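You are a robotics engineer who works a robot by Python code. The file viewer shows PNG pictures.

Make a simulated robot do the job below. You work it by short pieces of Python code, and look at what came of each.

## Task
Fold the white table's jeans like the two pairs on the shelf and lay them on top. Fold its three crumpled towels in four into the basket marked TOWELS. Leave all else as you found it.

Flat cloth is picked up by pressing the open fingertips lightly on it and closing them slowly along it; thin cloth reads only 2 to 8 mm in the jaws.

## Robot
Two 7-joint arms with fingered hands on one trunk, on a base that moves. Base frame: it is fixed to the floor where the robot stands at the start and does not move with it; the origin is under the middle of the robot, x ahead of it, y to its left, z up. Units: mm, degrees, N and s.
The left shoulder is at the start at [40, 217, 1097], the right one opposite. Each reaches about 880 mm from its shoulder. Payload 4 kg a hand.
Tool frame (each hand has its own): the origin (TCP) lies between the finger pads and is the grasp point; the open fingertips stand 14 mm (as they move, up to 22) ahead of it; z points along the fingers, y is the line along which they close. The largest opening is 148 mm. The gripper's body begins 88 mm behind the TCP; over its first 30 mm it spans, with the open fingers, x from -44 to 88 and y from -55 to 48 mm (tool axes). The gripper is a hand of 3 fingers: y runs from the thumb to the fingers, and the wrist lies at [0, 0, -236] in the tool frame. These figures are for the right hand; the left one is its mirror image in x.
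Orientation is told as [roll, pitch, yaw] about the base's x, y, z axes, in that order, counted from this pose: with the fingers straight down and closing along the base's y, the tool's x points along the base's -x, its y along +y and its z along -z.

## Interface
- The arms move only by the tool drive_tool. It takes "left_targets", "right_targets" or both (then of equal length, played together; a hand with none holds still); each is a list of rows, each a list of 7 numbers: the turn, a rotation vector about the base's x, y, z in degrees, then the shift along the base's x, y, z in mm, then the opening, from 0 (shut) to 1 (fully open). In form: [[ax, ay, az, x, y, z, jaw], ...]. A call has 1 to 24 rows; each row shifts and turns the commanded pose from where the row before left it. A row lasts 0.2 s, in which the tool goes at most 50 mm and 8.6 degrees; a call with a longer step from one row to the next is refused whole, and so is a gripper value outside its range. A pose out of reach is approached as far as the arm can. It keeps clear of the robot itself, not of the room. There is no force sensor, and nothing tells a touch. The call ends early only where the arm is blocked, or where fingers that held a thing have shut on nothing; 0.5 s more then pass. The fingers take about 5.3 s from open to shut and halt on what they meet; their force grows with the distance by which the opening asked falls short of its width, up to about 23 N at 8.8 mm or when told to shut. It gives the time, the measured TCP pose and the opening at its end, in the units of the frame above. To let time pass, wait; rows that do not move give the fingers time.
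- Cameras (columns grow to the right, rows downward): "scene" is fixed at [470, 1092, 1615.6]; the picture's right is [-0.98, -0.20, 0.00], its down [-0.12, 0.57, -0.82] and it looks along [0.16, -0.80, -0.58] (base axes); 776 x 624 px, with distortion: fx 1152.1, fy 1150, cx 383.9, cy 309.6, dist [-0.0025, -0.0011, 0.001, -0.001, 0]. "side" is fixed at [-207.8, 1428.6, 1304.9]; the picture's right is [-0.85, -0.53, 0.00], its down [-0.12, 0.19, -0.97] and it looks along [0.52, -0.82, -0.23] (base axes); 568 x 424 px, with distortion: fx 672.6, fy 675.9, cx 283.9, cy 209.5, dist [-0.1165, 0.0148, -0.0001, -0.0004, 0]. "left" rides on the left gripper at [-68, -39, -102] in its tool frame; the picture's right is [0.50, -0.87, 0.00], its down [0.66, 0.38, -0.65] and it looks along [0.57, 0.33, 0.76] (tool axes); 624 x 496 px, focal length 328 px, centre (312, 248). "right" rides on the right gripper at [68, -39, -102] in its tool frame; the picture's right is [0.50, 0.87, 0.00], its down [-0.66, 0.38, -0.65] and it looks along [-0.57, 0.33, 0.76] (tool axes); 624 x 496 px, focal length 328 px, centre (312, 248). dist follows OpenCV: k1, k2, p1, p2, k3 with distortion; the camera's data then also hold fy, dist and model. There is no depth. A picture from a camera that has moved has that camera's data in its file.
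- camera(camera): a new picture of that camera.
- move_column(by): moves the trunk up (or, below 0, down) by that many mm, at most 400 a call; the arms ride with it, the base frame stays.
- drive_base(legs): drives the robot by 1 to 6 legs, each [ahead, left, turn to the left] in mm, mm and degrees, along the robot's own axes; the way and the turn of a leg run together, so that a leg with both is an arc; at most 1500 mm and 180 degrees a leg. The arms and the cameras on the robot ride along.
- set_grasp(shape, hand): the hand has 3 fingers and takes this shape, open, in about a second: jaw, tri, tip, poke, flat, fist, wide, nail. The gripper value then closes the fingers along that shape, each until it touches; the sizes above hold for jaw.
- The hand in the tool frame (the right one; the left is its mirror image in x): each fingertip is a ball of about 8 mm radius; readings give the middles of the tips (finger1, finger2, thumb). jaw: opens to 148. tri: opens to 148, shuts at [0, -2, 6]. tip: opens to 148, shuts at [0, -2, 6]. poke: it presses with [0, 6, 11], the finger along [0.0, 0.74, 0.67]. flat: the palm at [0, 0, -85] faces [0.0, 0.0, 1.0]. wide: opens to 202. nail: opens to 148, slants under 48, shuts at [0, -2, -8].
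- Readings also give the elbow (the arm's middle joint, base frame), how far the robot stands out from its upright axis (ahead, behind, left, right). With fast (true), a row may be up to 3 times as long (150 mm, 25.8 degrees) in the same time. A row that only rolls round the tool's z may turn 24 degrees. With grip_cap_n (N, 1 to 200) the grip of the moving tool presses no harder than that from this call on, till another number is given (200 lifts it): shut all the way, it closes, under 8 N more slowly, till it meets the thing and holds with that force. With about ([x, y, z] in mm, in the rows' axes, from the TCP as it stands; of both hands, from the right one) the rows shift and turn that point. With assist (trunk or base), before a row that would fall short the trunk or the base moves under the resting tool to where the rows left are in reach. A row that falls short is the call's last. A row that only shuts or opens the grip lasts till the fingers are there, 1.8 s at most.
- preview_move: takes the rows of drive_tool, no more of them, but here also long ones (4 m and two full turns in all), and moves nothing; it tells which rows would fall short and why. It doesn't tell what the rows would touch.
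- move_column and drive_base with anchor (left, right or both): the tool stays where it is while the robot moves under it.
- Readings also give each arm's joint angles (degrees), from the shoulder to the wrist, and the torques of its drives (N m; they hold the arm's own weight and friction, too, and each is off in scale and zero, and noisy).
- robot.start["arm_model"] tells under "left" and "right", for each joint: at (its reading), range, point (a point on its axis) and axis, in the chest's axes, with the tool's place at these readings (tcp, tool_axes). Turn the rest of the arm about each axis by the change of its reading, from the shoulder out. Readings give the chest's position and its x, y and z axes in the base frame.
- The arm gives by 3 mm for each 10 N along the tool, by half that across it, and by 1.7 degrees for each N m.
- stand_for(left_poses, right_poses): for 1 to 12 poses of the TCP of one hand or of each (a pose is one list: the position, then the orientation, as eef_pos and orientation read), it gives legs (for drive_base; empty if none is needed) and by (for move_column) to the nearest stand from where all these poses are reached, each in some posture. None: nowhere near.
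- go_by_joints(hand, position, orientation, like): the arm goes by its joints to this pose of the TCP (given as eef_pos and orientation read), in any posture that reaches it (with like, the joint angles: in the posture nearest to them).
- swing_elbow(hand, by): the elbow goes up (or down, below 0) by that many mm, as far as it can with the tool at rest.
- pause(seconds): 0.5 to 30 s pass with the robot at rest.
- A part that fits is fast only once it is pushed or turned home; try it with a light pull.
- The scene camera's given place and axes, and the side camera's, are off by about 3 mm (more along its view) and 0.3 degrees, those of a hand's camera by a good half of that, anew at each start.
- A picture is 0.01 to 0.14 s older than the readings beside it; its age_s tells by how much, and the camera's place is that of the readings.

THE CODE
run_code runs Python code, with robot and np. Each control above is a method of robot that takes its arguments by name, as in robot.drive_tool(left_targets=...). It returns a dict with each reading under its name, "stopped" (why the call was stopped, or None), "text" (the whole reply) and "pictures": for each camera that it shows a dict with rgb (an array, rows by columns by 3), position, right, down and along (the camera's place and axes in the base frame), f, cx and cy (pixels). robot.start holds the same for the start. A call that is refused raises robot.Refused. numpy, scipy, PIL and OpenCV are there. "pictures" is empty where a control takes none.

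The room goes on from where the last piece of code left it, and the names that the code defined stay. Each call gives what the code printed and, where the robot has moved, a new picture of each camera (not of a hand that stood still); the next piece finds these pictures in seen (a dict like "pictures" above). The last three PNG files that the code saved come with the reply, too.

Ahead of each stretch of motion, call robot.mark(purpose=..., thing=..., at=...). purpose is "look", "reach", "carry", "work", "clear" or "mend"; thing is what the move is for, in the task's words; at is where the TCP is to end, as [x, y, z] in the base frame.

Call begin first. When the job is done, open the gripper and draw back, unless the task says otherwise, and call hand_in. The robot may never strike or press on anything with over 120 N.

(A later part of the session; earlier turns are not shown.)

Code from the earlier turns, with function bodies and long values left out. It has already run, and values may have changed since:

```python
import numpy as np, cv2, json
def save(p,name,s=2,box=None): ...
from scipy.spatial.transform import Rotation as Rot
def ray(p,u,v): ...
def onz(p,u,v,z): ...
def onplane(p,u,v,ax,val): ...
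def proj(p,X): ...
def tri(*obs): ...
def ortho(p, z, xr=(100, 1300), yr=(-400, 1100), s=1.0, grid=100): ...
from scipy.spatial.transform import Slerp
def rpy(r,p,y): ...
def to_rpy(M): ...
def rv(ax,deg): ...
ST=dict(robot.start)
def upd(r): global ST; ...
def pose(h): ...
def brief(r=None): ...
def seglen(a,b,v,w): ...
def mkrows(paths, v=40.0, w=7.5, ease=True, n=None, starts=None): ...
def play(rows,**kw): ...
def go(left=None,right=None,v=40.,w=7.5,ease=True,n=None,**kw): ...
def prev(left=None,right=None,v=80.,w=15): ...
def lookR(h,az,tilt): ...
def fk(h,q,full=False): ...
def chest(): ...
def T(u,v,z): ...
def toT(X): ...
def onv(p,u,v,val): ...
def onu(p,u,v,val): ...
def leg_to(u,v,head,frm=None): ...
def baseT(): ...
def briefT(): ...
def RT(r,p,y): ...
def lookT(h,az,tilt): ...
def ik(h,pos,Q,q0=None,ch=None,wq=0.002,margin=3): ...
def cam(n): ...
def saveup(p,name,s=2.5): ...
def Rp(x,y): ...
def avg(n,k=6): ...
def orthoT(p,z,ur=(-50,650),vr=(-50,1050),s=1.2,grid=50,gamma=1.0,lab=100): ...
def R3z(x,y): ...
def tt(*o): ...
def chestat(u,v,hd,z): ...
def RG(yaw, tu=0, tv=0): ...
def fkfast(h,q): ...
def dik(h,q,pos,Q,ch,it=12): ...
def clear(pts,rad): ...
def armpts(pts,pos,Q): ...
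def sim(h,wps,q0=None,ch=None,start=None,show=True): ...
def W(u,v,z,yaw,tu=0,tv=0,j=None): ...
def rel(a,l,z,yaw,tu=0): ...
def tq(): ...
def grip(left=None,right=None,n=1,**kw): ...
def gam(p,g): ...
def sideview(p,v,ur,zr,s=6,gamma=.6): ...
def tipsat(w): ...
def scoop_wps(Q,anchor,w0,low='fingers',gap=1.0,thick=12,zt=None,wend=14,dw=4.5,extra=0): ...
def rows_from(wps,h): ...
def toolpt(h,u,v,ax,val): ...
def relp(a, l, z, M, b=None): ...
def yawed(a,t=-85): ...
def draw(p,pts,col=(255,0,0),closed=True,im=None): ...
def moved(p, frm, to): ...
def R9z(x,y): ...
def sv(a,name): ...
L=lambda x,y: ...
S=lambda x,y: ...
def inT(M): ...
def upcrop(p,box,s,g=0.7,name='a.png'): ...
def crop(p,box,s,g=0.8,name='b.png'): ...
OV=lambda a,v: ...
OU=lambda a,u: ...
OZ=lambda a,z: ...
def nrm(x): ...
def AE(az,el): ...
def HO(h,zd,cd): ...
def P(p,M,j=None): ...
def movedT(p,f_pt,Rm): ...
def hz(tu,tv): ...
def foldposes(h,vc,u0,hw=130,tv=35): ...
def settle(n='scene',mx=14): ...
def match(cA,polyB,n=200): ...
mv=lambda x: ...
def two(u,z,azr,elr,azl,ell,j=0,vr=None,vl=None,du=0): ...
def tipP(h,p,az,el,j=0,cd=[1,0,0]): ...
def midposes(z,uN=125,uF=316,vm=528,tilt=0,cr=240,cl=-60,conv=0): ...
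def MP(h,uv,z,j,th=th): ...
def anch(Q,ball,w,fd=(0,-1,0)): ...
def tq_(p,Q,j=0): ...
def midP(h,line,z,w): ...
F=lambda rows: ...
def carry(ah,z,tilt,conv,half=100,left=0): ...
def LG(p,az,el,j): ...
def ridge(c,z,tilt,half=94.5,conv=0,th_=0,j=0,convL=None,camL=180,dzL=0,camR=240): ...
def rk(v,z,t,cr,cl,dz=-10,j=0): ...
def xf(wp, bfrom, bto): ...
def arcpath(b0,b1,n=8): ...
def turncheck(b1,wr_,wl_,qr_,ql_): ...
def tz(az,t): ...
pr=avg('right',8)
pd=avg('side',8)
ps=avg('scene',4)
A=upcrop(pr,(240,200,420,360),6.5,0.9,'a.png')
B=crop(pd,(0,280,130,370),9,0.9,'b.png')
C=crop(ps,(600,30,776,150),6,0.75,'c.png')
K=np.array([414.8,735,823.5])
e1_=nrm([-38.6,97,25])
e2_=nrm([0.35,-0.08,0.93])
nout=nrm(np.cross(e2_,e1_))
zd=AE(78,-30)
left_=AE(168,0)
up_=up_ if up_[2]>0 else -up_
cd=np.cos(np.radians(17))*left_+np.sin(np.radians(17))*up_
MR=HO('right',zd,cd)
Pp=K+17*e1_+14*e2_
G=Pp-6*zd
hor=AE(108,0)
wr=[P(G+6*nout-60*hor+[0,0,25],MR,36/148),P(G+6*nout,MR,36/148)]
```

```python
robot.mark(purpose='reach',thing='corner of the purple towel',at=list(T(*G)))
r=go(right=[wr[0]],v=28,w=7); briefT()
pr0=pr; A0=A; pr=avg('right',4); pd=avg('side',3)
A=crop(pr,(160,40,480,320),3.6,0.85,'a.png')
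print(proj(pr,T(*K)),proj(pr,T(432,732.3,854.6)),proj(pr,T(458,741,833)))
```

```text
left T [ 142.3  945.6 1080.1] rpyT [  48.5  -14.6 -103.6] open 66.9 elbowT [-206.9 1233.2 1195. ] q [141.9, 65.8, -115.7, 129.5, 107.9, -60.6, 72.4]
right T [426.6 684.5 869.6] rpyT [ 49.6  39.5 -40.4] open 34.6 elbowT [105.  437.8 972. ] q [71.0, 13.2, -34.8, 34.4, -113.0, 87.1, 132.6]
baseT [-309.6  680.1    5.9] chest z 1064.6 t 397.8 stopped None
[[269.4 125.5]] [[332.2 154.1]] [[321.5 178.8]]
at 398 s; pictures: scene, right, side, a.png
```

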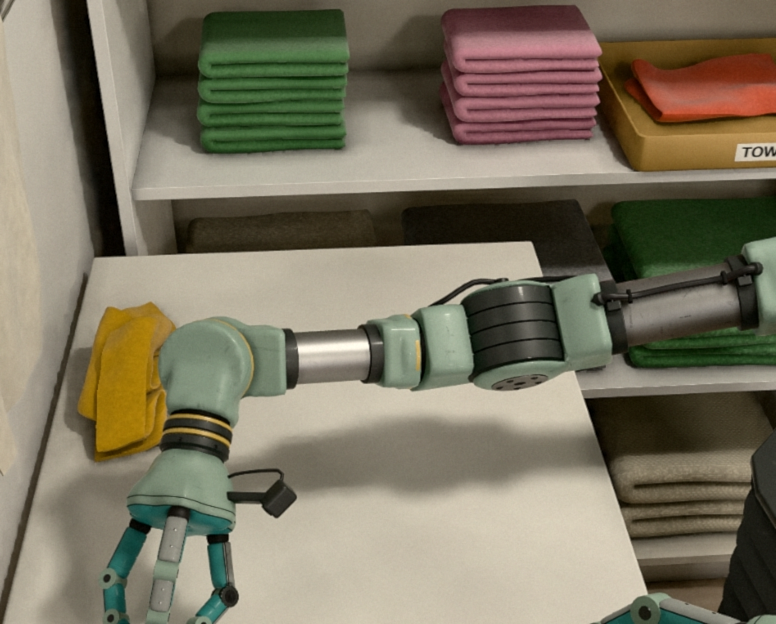

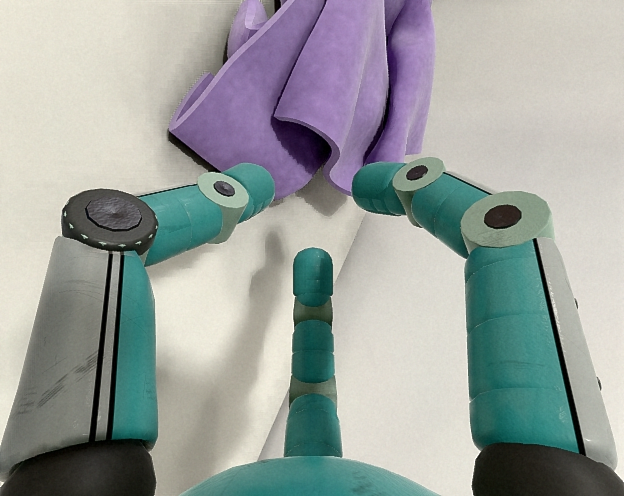

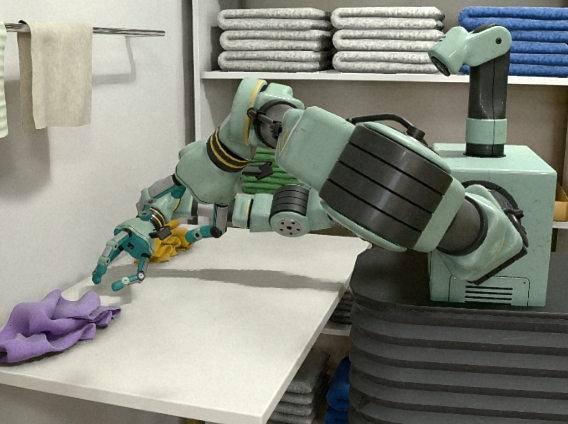

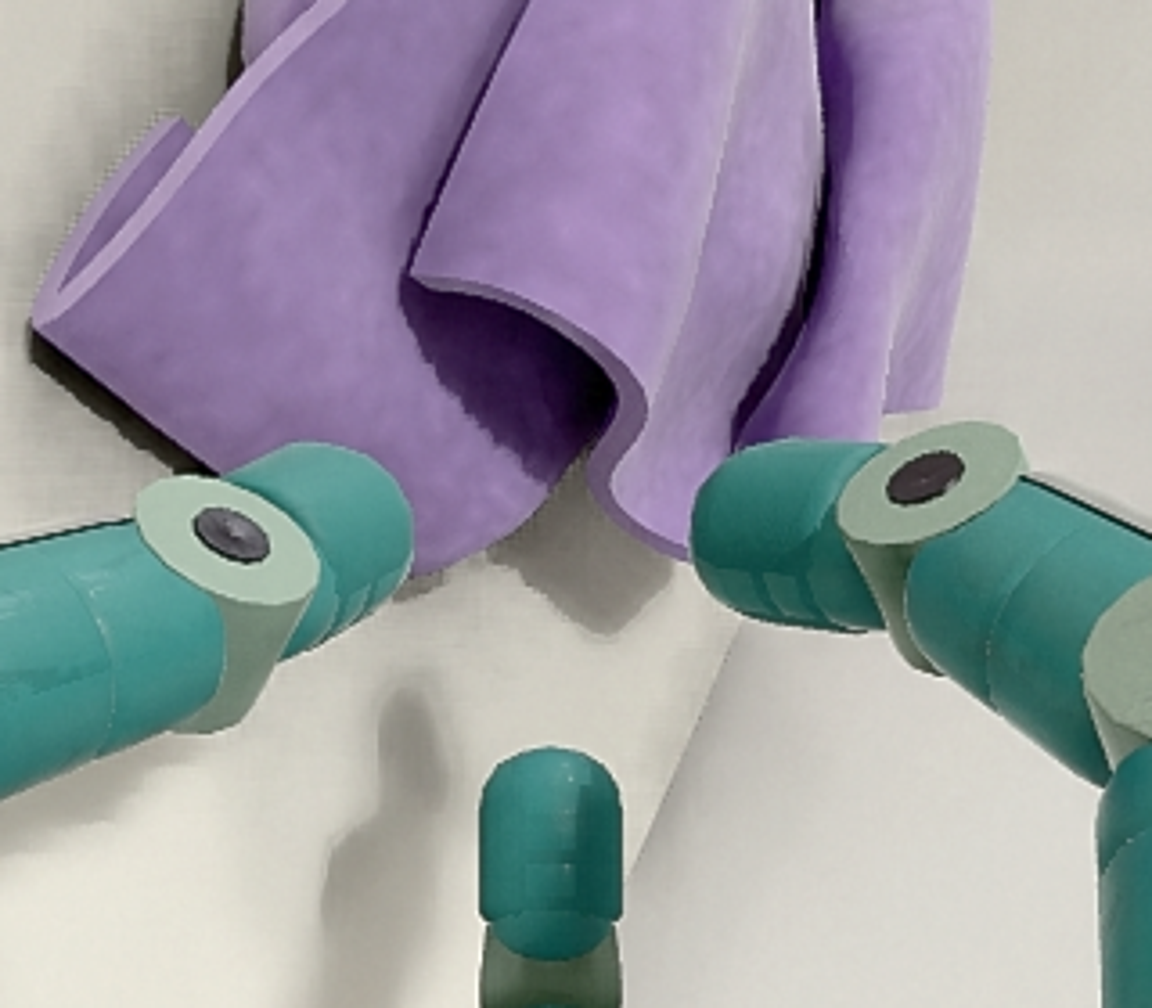

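```python
K2,res=tt(A0(812,645),B(895,245),A(412,279)); print(K2,res)
print('2view',tt(A0(812,645),A(412,279)))
top,res=tt(A0(905,455),A(632,392),B(825,98)); print('top',top,res)
Bf=A
for c in [(832,590),(852,540),(878,492)]:
    print(c,match(A0(*c),[(412,281),(480,290),(540,312),(590,345),(625,385)]))
for c in [(740,610),(640,555)]:
    print(c,match(A0(*c),[(412,275),(450,175),(490,80),(528,0)]))
print('floor',tt(A0(895,925),A(35,325)))
```

```text
[413.6 736.6 824.7] [2.6, 0.9, 2.3]
2view (array([408.8, 732. , 829.5]), [2.0, 2.0])
top [431.  733.3 855.4] [1.5, 1.4, 0.5]
(832, 590) (array([406.4, 726.7, 842.1]), [0.0, 0.0])
(852, 540) (array([408.1, 725. , 851.7]), [0.0, 0.0])
(878, 492) (array([412.7, 724.2, 859. ]), [0.0, 0.0])
(740, 610) (array([411.6, 748.7, 824. ]), [0.1, 0.1])
(640, 555) (array([398.7, 760.9, 835.4]), [0.0, 0.0])
floor (array([387.6, 697.7, 805.1]), [1.9, 1.9])
at 398 s; pictures: none, as the robot has not moved
```

```python
o=toT(pr['position']); d=nrm(OZ(A(412,279),700).astype(float)-o); Kc=o+d*((K2-o)@d); print(Kc)
Pp=Kc+17*e1_+14*e2_; G=Pp-6*zd
r=go(right=[P(G+5*nout-28*hor+[0,0,5],MR,36/148),P(G+5*nout,MR,36/148)],v=9,w=5); briefT()
pr1=avg('right',3); A1=crop(pr1,(160,60,480,340),3.6,0.85,'a.png')
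pd=avg('side',3); B1=crop(pd,(40,250,170,350),8,0.9,'b.png')
```

```text
[412.7 738.4 825.9]
left T [ 142.4  945.8 1080. ] rpyT [  48.5  -14.7 -103.6] open 66.9 elbowT [-206.9 1233.2 1195. ] q [141.9, 65.8, -115.7, 129.5, 107.9, -60.5, 72.4]
right T [405.9 744.2 847.9] rpyT [ 49.7  39.  -40.3] open 34.6 elbowT [ 95.5 456.  937. ] q [65.5, 10.3, -35.5, 44.8, -115.4, 80.1, 142.9]
baseT [-309.6  680.2    5.9] chest z 1064.6 t 400.9 stopped None
at 404 s; pictures: scene, right, side, a.png, b.png
```

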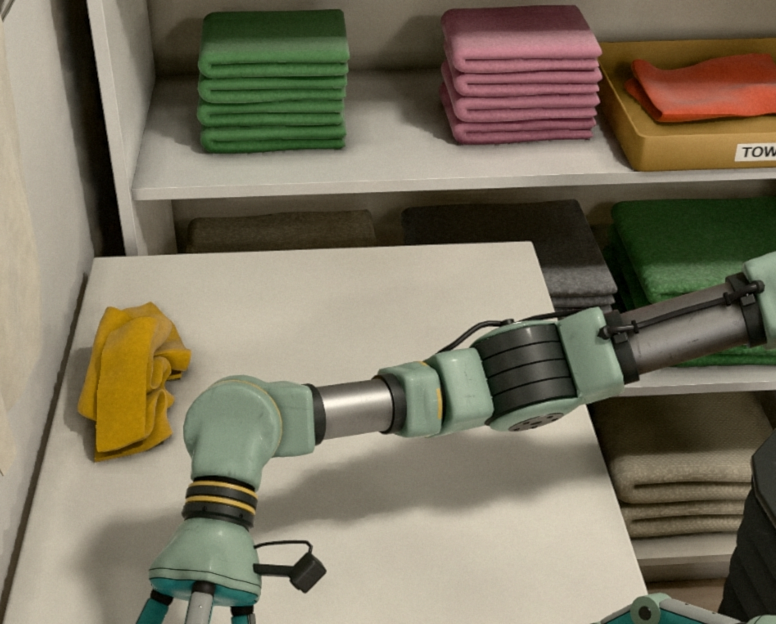

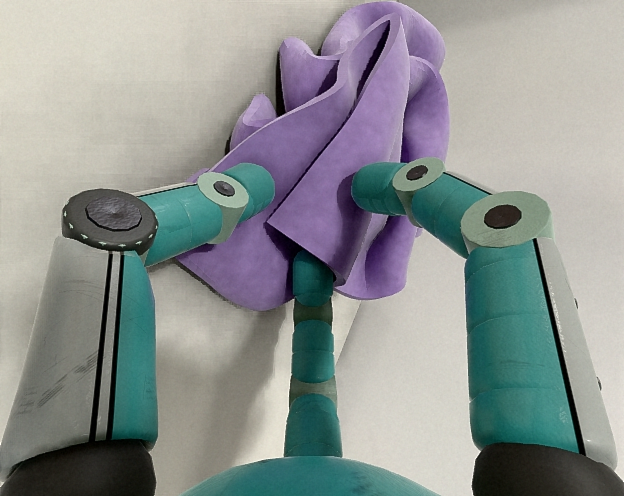

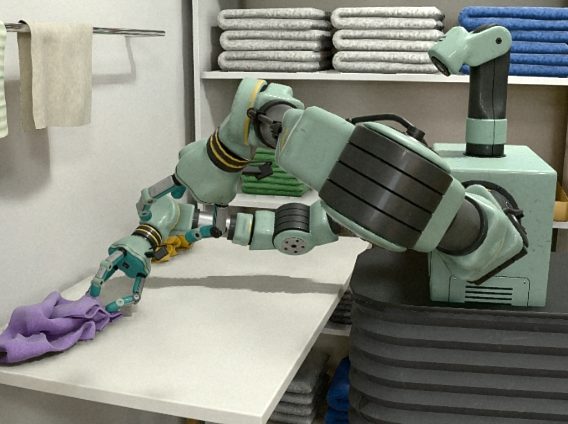

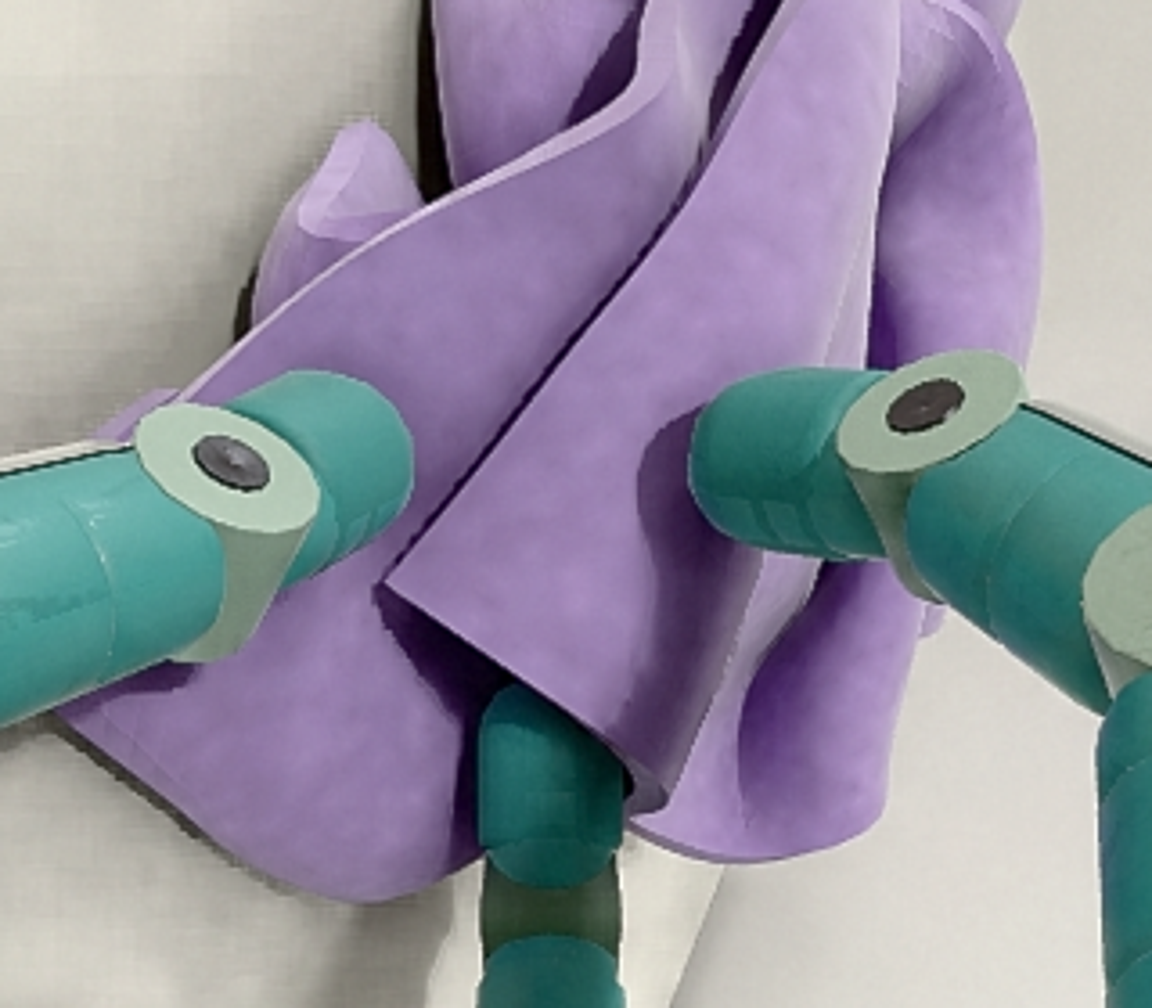

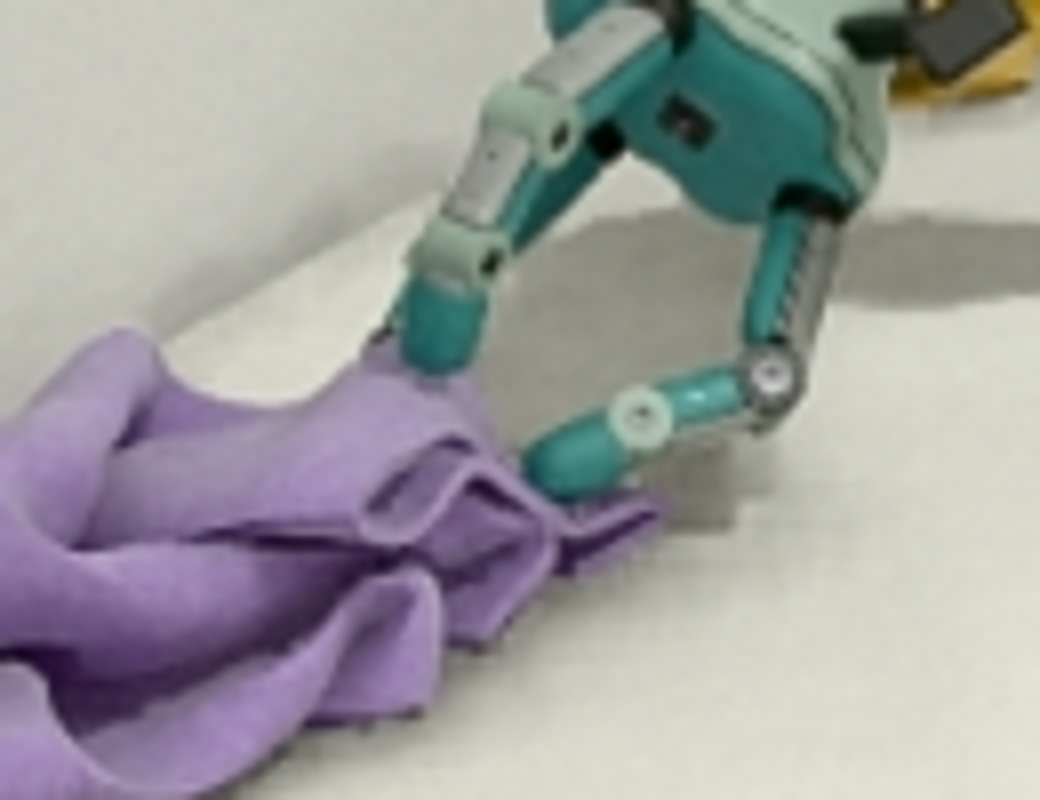

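```python
Gs=G+5*nout
wps=[P(Gs+s*(-4*nout+[0,0,2]+2*hor),MR,(34-30*s)/148) for s in np.linspace(0.17,1,6)]
upd(robot.drive_tool(right_targets=F(rows_from(wps,'right'))))
grip(right=0.0,n=1); briefT(); print(ST['right_fingertips'])
pr1=avg('right',3); A1=crop(pr1,(160,60,480,340),3.6,0.85,'a.png')
```

```text
left T [ 142.4  945.8 1080. ] rpyT [  48.5  -14.7 -103.6] open 66.9 elbowT [-207.2 1232.3 1195. ] q [141.9, 65.8, -115.7, 129.5, 107.9, -60.5, 72.4]
right T [409.1 749.2 847.8] rpyT [ 49.7  39.  -40.3] open 15.0 elbowT [ 97.4 462.8 942. ] q [66.4, 9.2, -35.5, 42.3, -115.2, 79.8, 141.8]
baseT [-309.6  680.2    5.9] chest z 1064.6 t 410.5 stopped None
[[8.6, 1.8, 2.3], [-8.8, 2.8, 0.8], [0.2, -9.3, 2.7]]
at 411 s; pictures: scene, right, side, a.png
```

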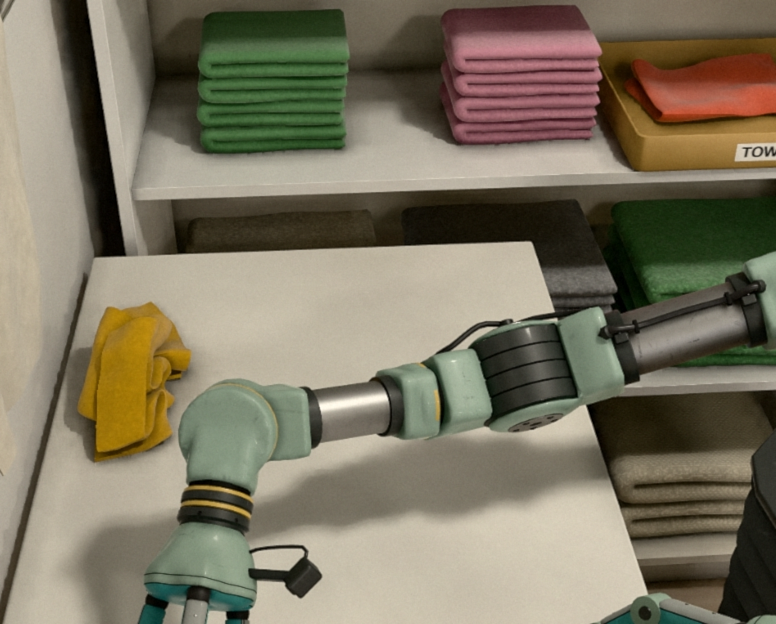

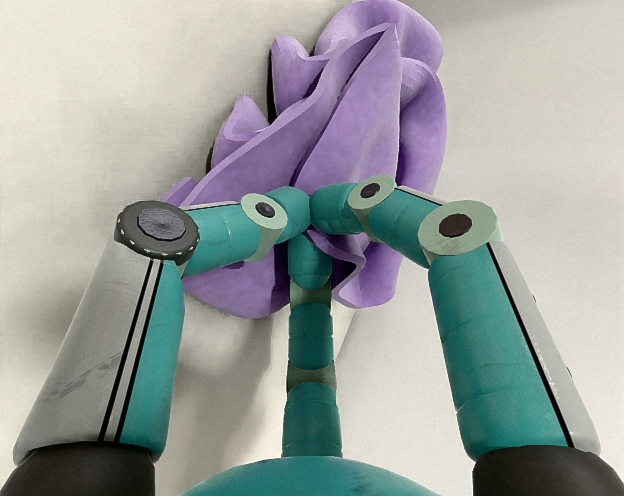

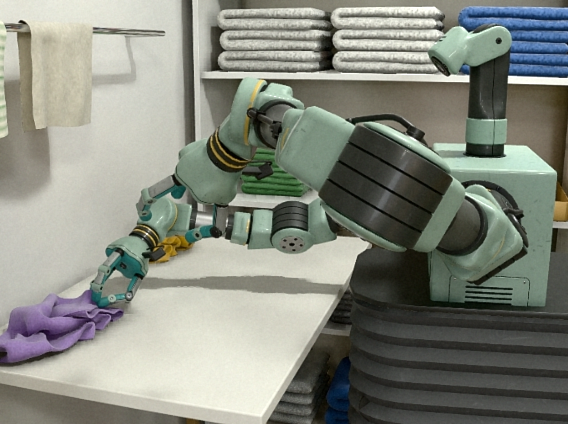

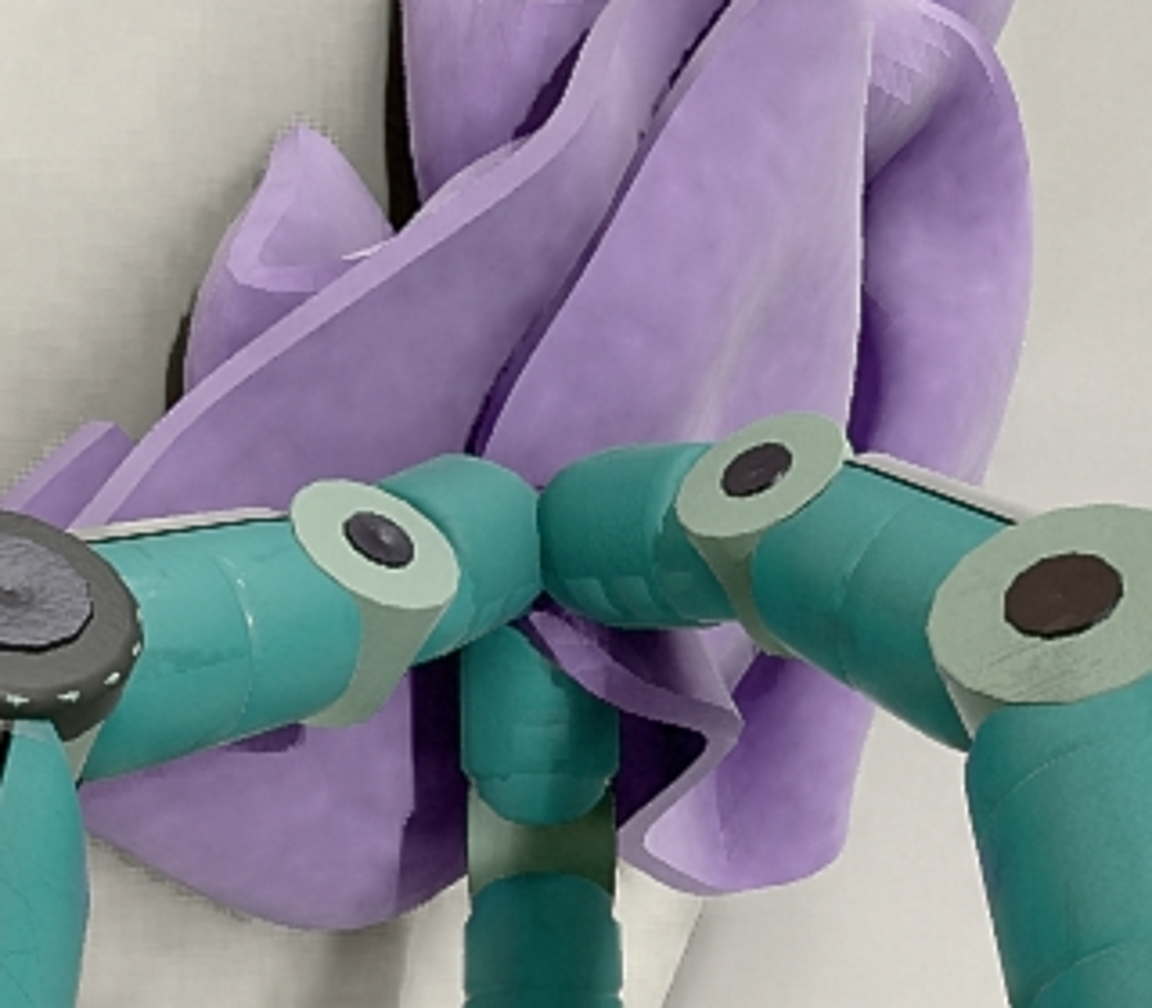

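```python
wr=[P((400,735,930),HO('right',AE(76,-30),[-1,0.2,0.1]),0),P((340,660,1070),HO('right',AE(68,-30),nrm([-0.5,0,-0.8])),0),P((270,580,1200),HO('right',AE(60,-28),nrm([0.4,-0.5,-0.6])),0),P((225,540,1290),HO('right',AE(55,-25),AE(-35,0)),0)]
qr,e1,c1=sim('right',wr)
if e1<3 and c1[0]>20:
    robot.mark(purpose='work',thing='purple towel',at=list(T(225,540,1390)))
    r=go(right=wr,v=28,w=7.5); briefT(); print(ST['right_fingertips'])
    if not ST['stopped']:
        upd(robot.move_column(by=100)); briefT()
```

```text
right [400. 735. 930.] q [  70.   14.  -37.   54. -117.   83.  141.] err 0.0 elb [103. 436. 966.] (79, 'table')
   right [ 340.  660. 1070.] q [  78.   31.  -41.   83. -115.   86.  107.] err 0.0 elb [  89.  333. 1018.] (99, 'table')
   right [ 270.  580. 1200.] q [  93.   45.  -44.   94. -109.   91.   50.] err 0.0 elb [  48.  257. 1101.] (158, 'table')
   right [ 225.  540. 1290.] q [ 107.   49.  -46.   93. -106.   95.    8.] err 0.0 elb [  17.  234. 1158.] (217, 'up1')
left T [ 142.5  944.7 1080.2] rpyT [  48.5  -14.6 -103.6] open 66.9 elbowT [-206. 1233. 1195.] q [141.7, 65.7, -115.7, 129.3, 107.9, -60.5, 72.3]
right T [ 224.9  540.4 1289.9] rpyT [-61.5 -26.9 130.8] open 14.1 elbowT [  15.5  233.3 1160. ] q [107.1, 49.1, -46.0, 94.2, -106.6, 95.7, 9.4]
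baseT [-309.6  680.1    5.9] chest z 1064.7 t 418.3 stopped None
[[5.9, 2.9, 1.8], [-10.9, 0.0, 2.7], [0.2, -9.3, 2.7]]
left T [ 142.6  944.5 1177.9] rpyT [  48.5  -14.7 -103.6] open 66.9 elbowT [-206. 1233. 1293.] q [141.6, 65.8, -115.7, 129.5, 107.7, -60.5, 72.4]
right T [ 225.3  540.3 1388.2] rpyT [-61.5 -26.9 130.8] open 14.1 elbowT [  16.6  233.9 1258. ] q [106.5, 48.9, -45.0, 94.3, -107.4, 96.4, 9.2]
baseT [-309.6  680.2    5.9] chest z 1163.5 t 420.4 stopped None
at 421 s; pictures: scene, right, left, side
```

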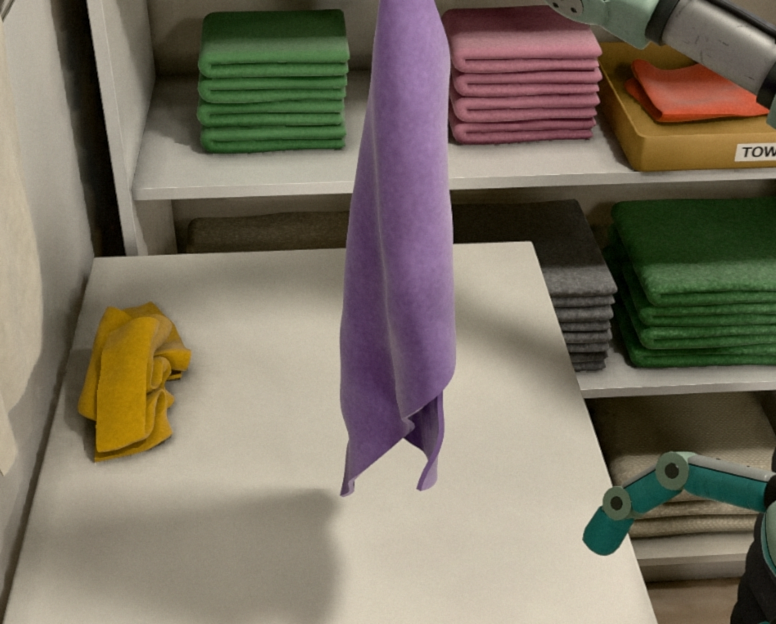

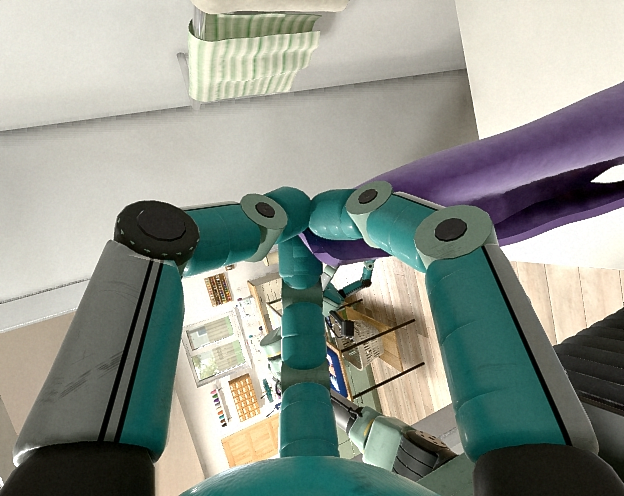

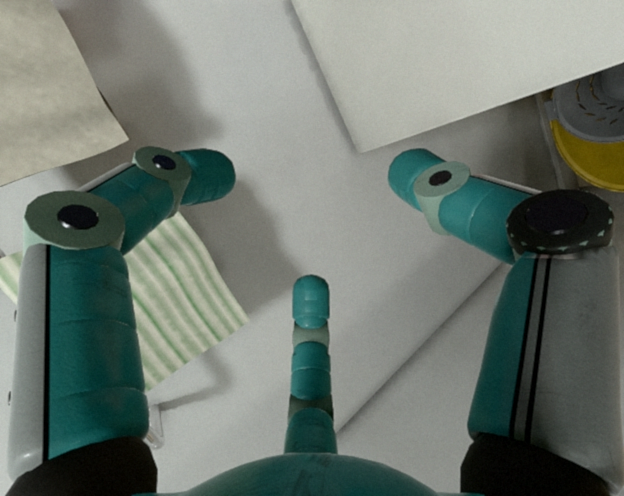

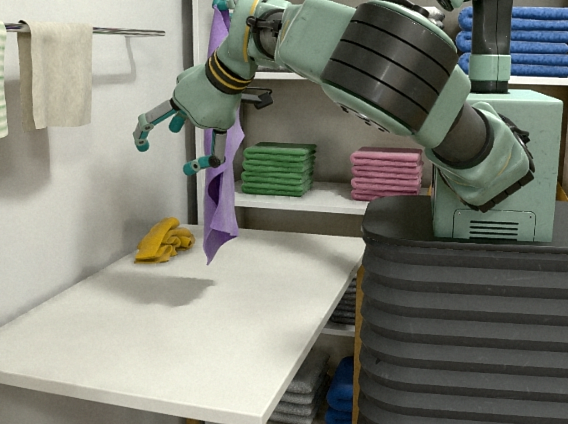

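```python
settle()
ps=avg('scene',3); pr=avg('right',4); pd=avg('side',4)
C=crop(ps,(300,0,500,520),2.4,0.85,'c.png')
B=crop(pd,(170,0,290,280),4.5,0.9,'b.png')
A=crop(pr,(280,40,624,300),3.5,0.55,'a.png')
```

```text
still after 3
at 427 s; pictures: c.png, b.png, a.png
```

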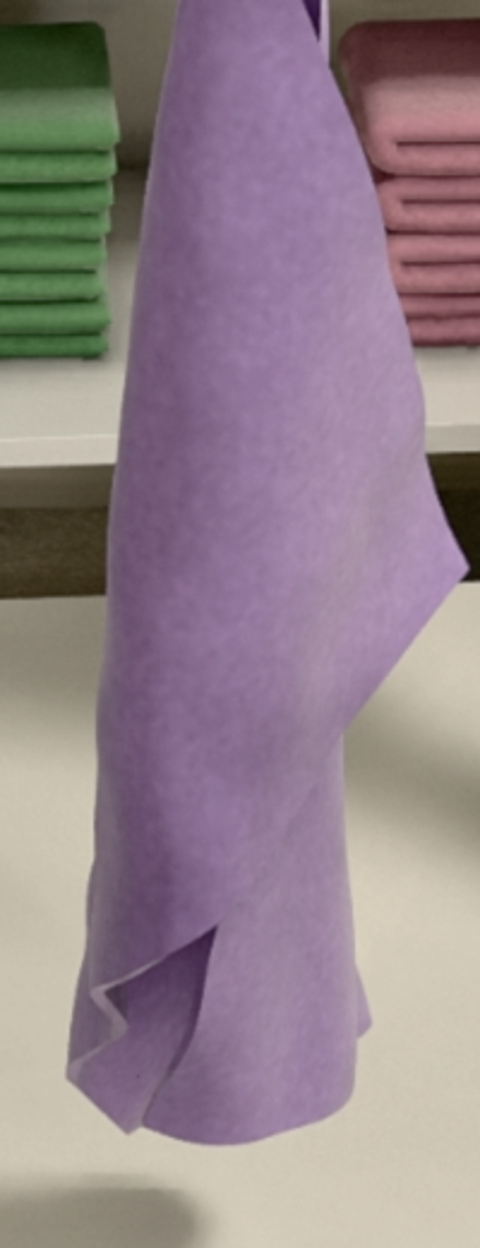

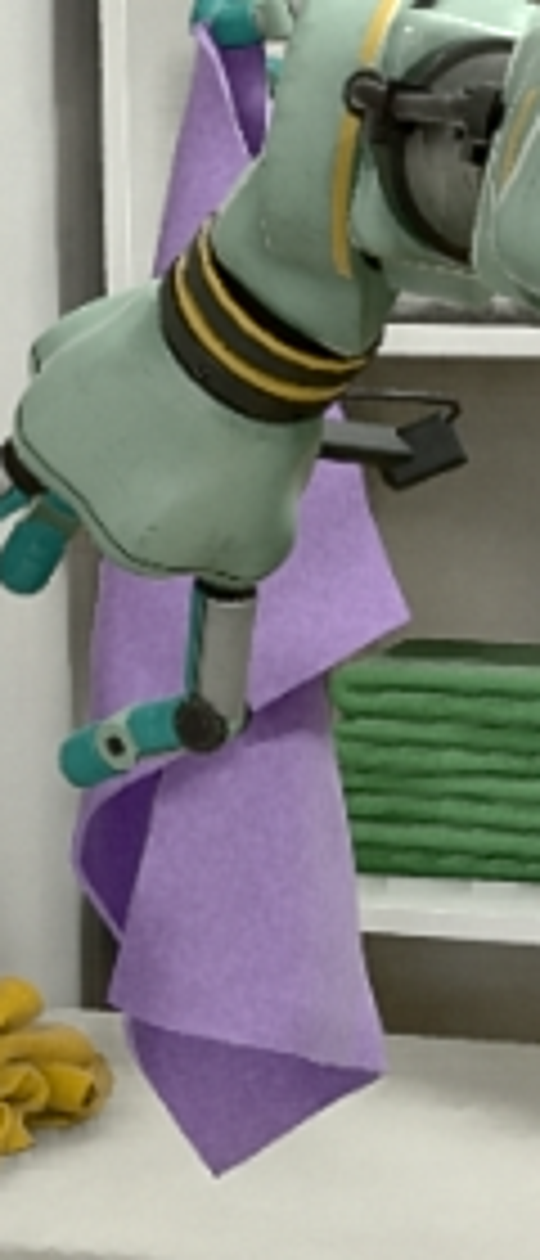

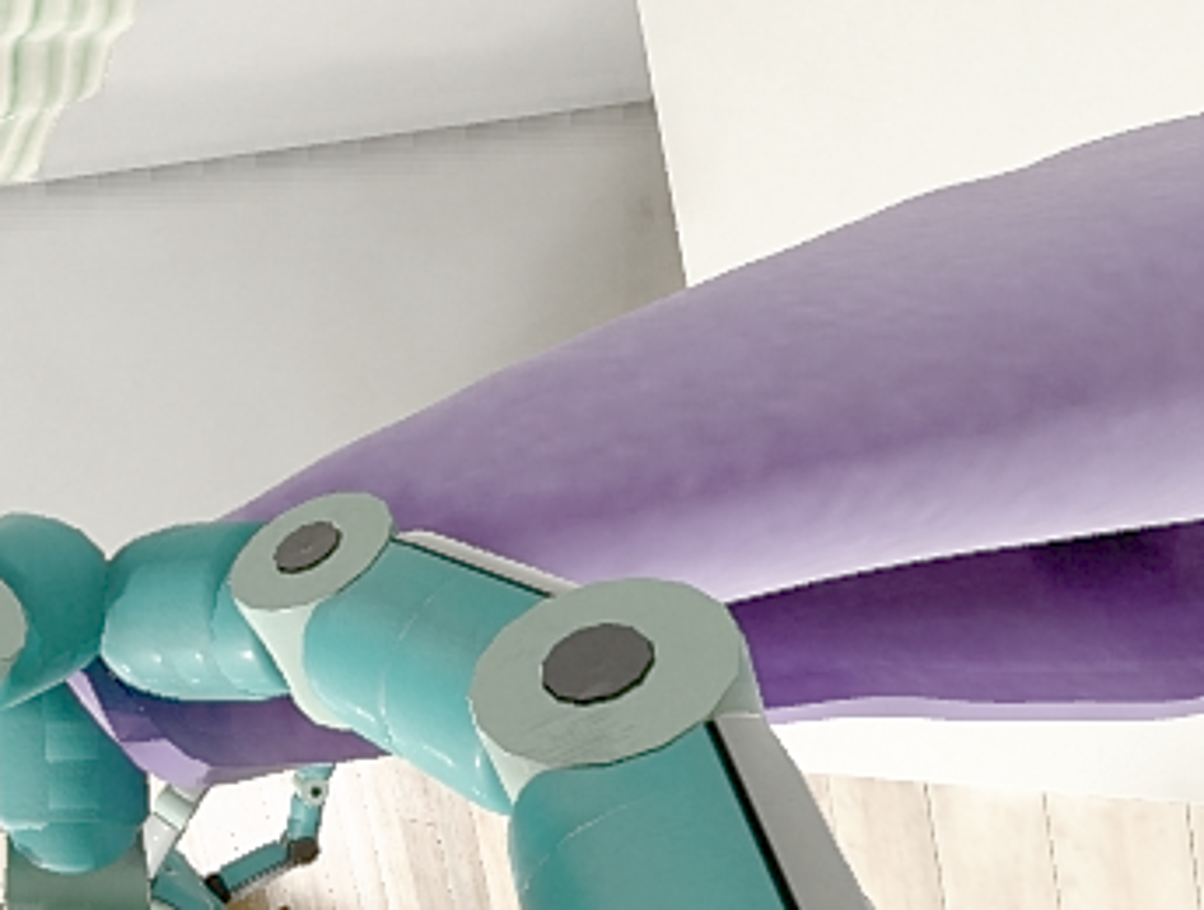

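```python
K,res=tt(C(470,569),B(410,617)); Rp0=toT(np.array(ST['right_eef_pos'])); print(K,res,np.linalg.norm(K-Rp0))
Bf=B
for c in [(430,620),(385,680),(343,738)]:
    print('long',c,match(C(*c),[(410,620),(330,672),(250,712),(160,768)]))
for c in [(445,520),(428,460),(415,380)]:
    print('short',c,match(C(*c),[(410,617),(385,560),(365,500),(355,450),(340,400)]))
print('lowest',tt(C(372,1028),B(218,1176)),'other',tt(C(130,1133),B(110,1003)),tt(C(340,1115),B(385,1073)))
```

```text
[ 146.9  533.4 1139.9] [1.1, 1.1] 260.4521837113292
long (430, 620) (array([ 160.6,  544.6, 1128.6]), [0.3, 0.3])
long (385, 680) (array([ 176.7,  561. , 1116.8]), [0.3, 0.3])
long (343, 738) (array([ 191.9,  580.1, 1108.3]), [0.1, 0.1])
short (445, 520) (array([ 156.6,  540. , 1163.7]), [0.0, 0.0])
short (428, 460) (array([ 163.8,  544. , 1188.2]), [0.0, 0.0])
short (415, 380) (array([ 169.6,  546.9, 1218. ]), [0.1, 0.1])
lowest (array([199.4, 556.5, 916.6]), [45.5, 45.5]) other (array([262.7, 614. , 974.2]), [1.1, 1.1]) (array([172.6, 539.4, 921.2]), [15.1, 15.1])
at 427 s; pictures: none, as the robot has not moved
```

```python
MR0=pose('right')[1]; el_=nrm([14,11.6,-11.3]); es_=nrm([9.7,6.6,24])
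for rot,Rp1 in [(-45,(295,570,1395)),(-60,(285,560,1395))]:
    Rz=rv([0,0,1],rot); Rp1=np.array(Rp1,float); MR1=Rz@MR0
    mv=lambda x:Rp1+Rz@(np.array(x,float)-Rp0)
    tipc=mv(K+17*el_+17*es_); pa=41+rot; print(rot,mv(K),tipc,pa)
    zd=AE(pa-8,-8); ML=HO('left',zd,AE(pa-98,0)); G=tipc-6*zd
    sim('right',[P(Rp1,MR1)]); sim('left',[P(G-80*zd,ML),P(G,ML)])
```

```text
-45 [ 234.8  620.5 1146.7] [ 256.5  617.8 1153. ] -4
   right [ 295.  570. 1395.] q [ 121.   35.  -70.   97. -150.  110.   50.] err 0.0 elb [  34.  310. 1337.] (212, 'up1')
   left [ 173.  636. 1165.] q [  84.    3.  -77.  133.   69. -150.  171.] err 9.1 elb [  73.  924. 1133.] (264, 'table')
   left [ 251.  619. 1154.] q [  90.    6.  -85.  118.   49. -117.  155.] err 0.0 elb [  73.  942. 1164.] (279, 'table')
-60 [ 239.9  624.4 1146.7] [ 260.2  616.1 1153. ] -19
   right [ 285.  560. 1395.] q [ 128.   31.  -80.   97. -159.  122.   57.] err 0.0 elb [  22.  334. 1372.] (209, 'up1')
   left [ 184.  655. 1165.] q [ 110.   19. -103.  137.   43.  -96.  166.] err 0.2 elb [  34. 1022. 1279.] (338, 'table')
   left [ 255.  619. 1154.] q [ 107.   14. -105.  120.   35.  -81.  159.] err 0.0 elb [  48.  993. 1265.] (327, 'table')
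at 427 s; pictures: none, as the robot has not moved
```

```python
rot=-55; Rp1=np.array([280,550,1395.]); Rz=rv([0,0,1],rot); MR1=Rz@MR0
mv=lambda x:Rp1+Rz@(np.array(x,float)-Rp0)
tipc=mv(K+17*el_+17*es_); pa=41+rot
zd=AE(pa-12,-8); ML=HO('left',zd,AE(pa+78,0)); G=tipc-6*zd; print(G,mv(K))
wl=[P((140,800,1170),Slerp([0,1],Rot.from_matrix([pose('left')[1],ML]))(0.5).as_matrix(),0.42),P(G-85*zd,ML,0.4)]
wr=[P((255,545,1392),rv([0,0,1],rot/2)@MR0,0),P(Rp1,MR1,0)]
qr,e1,c1=sim('right',wr); ql,e2,c2=sim('left',wl); sim('left',wl+[P(G,ML)])
if max(e1,e2)<3 and min(c1[0],c2[0])>25:
    robot.mark(purpose='reach',thing='second corner of the purple towel',at=list(T(*G)))
    r=go(left=wl,right=wr,v=22,w=7); briefT(); settle()
    ps=avg('scene',3); pl=avg('left',3)
    C=crop(ps,(220,120,560,480),3,0.85,'c.png'); A=crop(pl,(100,20,520,340),2.7,0.8,'a.png')
    print(proj(ps,T(*mv(K))),proj(pl,T(*mv(K))))
```

```text
[ 245.   606.4 1153.8] [ 229.5  610.2 1146.7]
   right [ 255.  545. 1392.] q [ 115.   45.  -57.  103. -134.  102.   37.] err 0.0 elb [  19.  254. 1296.] (210, 'up1')
   right [ 280.  550. 1395.] q [ 126.   34.  -76.  100. -156.  119.   55.] err 0.0 elb [  21.  312. 1358.] (240, 'up1')
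   left [ 140.  800. 1170.] q [ 142.   28. -121.  143.   68.  -78.   67.] err 31.1 elb [ -92. 1071. 1420.] (373, 'table')
   left [ 169.  643. 1166.] q [ 143.   -4. -135.  138.   37.  -88.   31.] err 31.5 elb [ -55.  879. 1444.] (338, 'table')
   left [ 140.  800. 1170.] q [ 142.   28. -121.  143.   68.  -78.   67.] err 31.1 elb [ -92. 1071. 1420.] (373, 'table')
   left [ 169.  643. 1166.] q [ 143.   -4. -135.  138.   37.  -88.   31.] err 31.5 elb [ -55.  879. 1444.] (338, 'table')
   left [ 245.  606. 1154.] q [ 138.   -8. -138.  120.   30.  -74.   25.] err 0.0 elb [ -28.  857. 1415.] (327, 'table')
at 427 s; pictures: none, as the robot has not moved
```

```python
rot=-58; Rp1=np.array([325,550,1395.]); Rz=rv([0,0,1],rot); MR1=Rz@MR0
tipc=mv(K+17*el_+17*es_); pa=41+rot
zd=AE(pa-12,-8); ML=HO('left',zd,AE(pa+78,0)); G=tipc-6*zd; print(G,mv(K))
wl=[P((200,800,1165),Slerp([0,1],Rot.from_matrix([pose('left')[1],ML]))(0.5).as_matrix(),0.42),P(G-85*zd,ML,0.4)]
wr=[P((275,545,1392),rv([0,0,1],rot/2)@MR0,0),P(Rp1,MR1,0)]
qr,e1,c1=sim('right',wr); ql,e2,c2=sim('left',wl); sim('left',wl+[P(G,ML)])
if max(e1,e2)<3 and min(c1[0],c2[0])>25:
    robot.mark(purpose='reach',thing='second corner of the purple towel',at=list(T(*G)))
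    r=go(left=wl,right=wr,v=22,w=7); briefT(); settle()
    ps=avg('scene',3); pl=avg('left',3)
    C=crop(ps,(180,120,520,480),3,0.85,'c.png'); A=crop(pl,(100,20,520,340),2.7,0.8,'a.png')
    print(proj(ps,T(*mv(K))),proj(pl,T(*mv(K))))
```

```text
[ 293.   608.1 1153.8] [ 277.7  612.8 1146.7]
   right [ 275.  545. 1392.] q [ 115.   43.  -58.  100. -135.  101.   37.] err 0.0 elb [  25.  262. 1296.] (210, 'up1')
   right [ 325.  550. 1395.] q [ 124.   31.  -77.   91. -159.  115.   53.] err 0.0 elb [  36.  334. 1353.] (248, 'up1')
   left [ 200.  800. 1165.] q [ 131.   32. -118.  138.   59.  -79.   62.] err 0.0 elb [ -58. 1096. 1367.] (366, 'table')
   left [ 219.  649. 1166.] q [ 135.    6. -134.  130.   25.  -76.   16.] err 0.0 elb [ -23.  941. 1410.] (338, 'table')
   left [ 200.  800. 1165.] q [ 131.   32. -118.  138.   59.  -79.   62.] err 0.0 elb [ -58. 1096. 1367.] (366, 'table')
   left [ 219.  649. 1166.] q [ 135.    6. -134.  130.   25.  -76.   16.] err 0.0 elb [ -23.  941. 1410.] (338, 'table')
   left [ 293.  608. 1154.] q [ 130.   -1. -135.  111.   20.  -63.   13.] err 0.0 elb [   4.  903. 1382.] (327, 'table')
left T [ 219.1  651.  1167.5] rpyT [-80.8  29.7  65.6] open 59.8 elbowT [ -12.1  969.  1392. ] q [131.5, 9.9, -128.2, 130.7, 28.3, -77.3, 8.1]
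right T [ 324.5  548.8 1394.6] rpyT [-61.3 -27.   72.9] open 14.1 elbowT [  16.3  326.4 1375. ] q [129.7, 32.1, -85.2, 92.0, -150.1, 108.4, 59.9]
baseT [-309.6  680.2    5.9] chest z 1164.0 t 433.9 stopped None
still after 4
[[330.3 294.1]] [[292.7 161.1]]
at 437 s; pictures: scene, right, left, side, c.png, a.png
```

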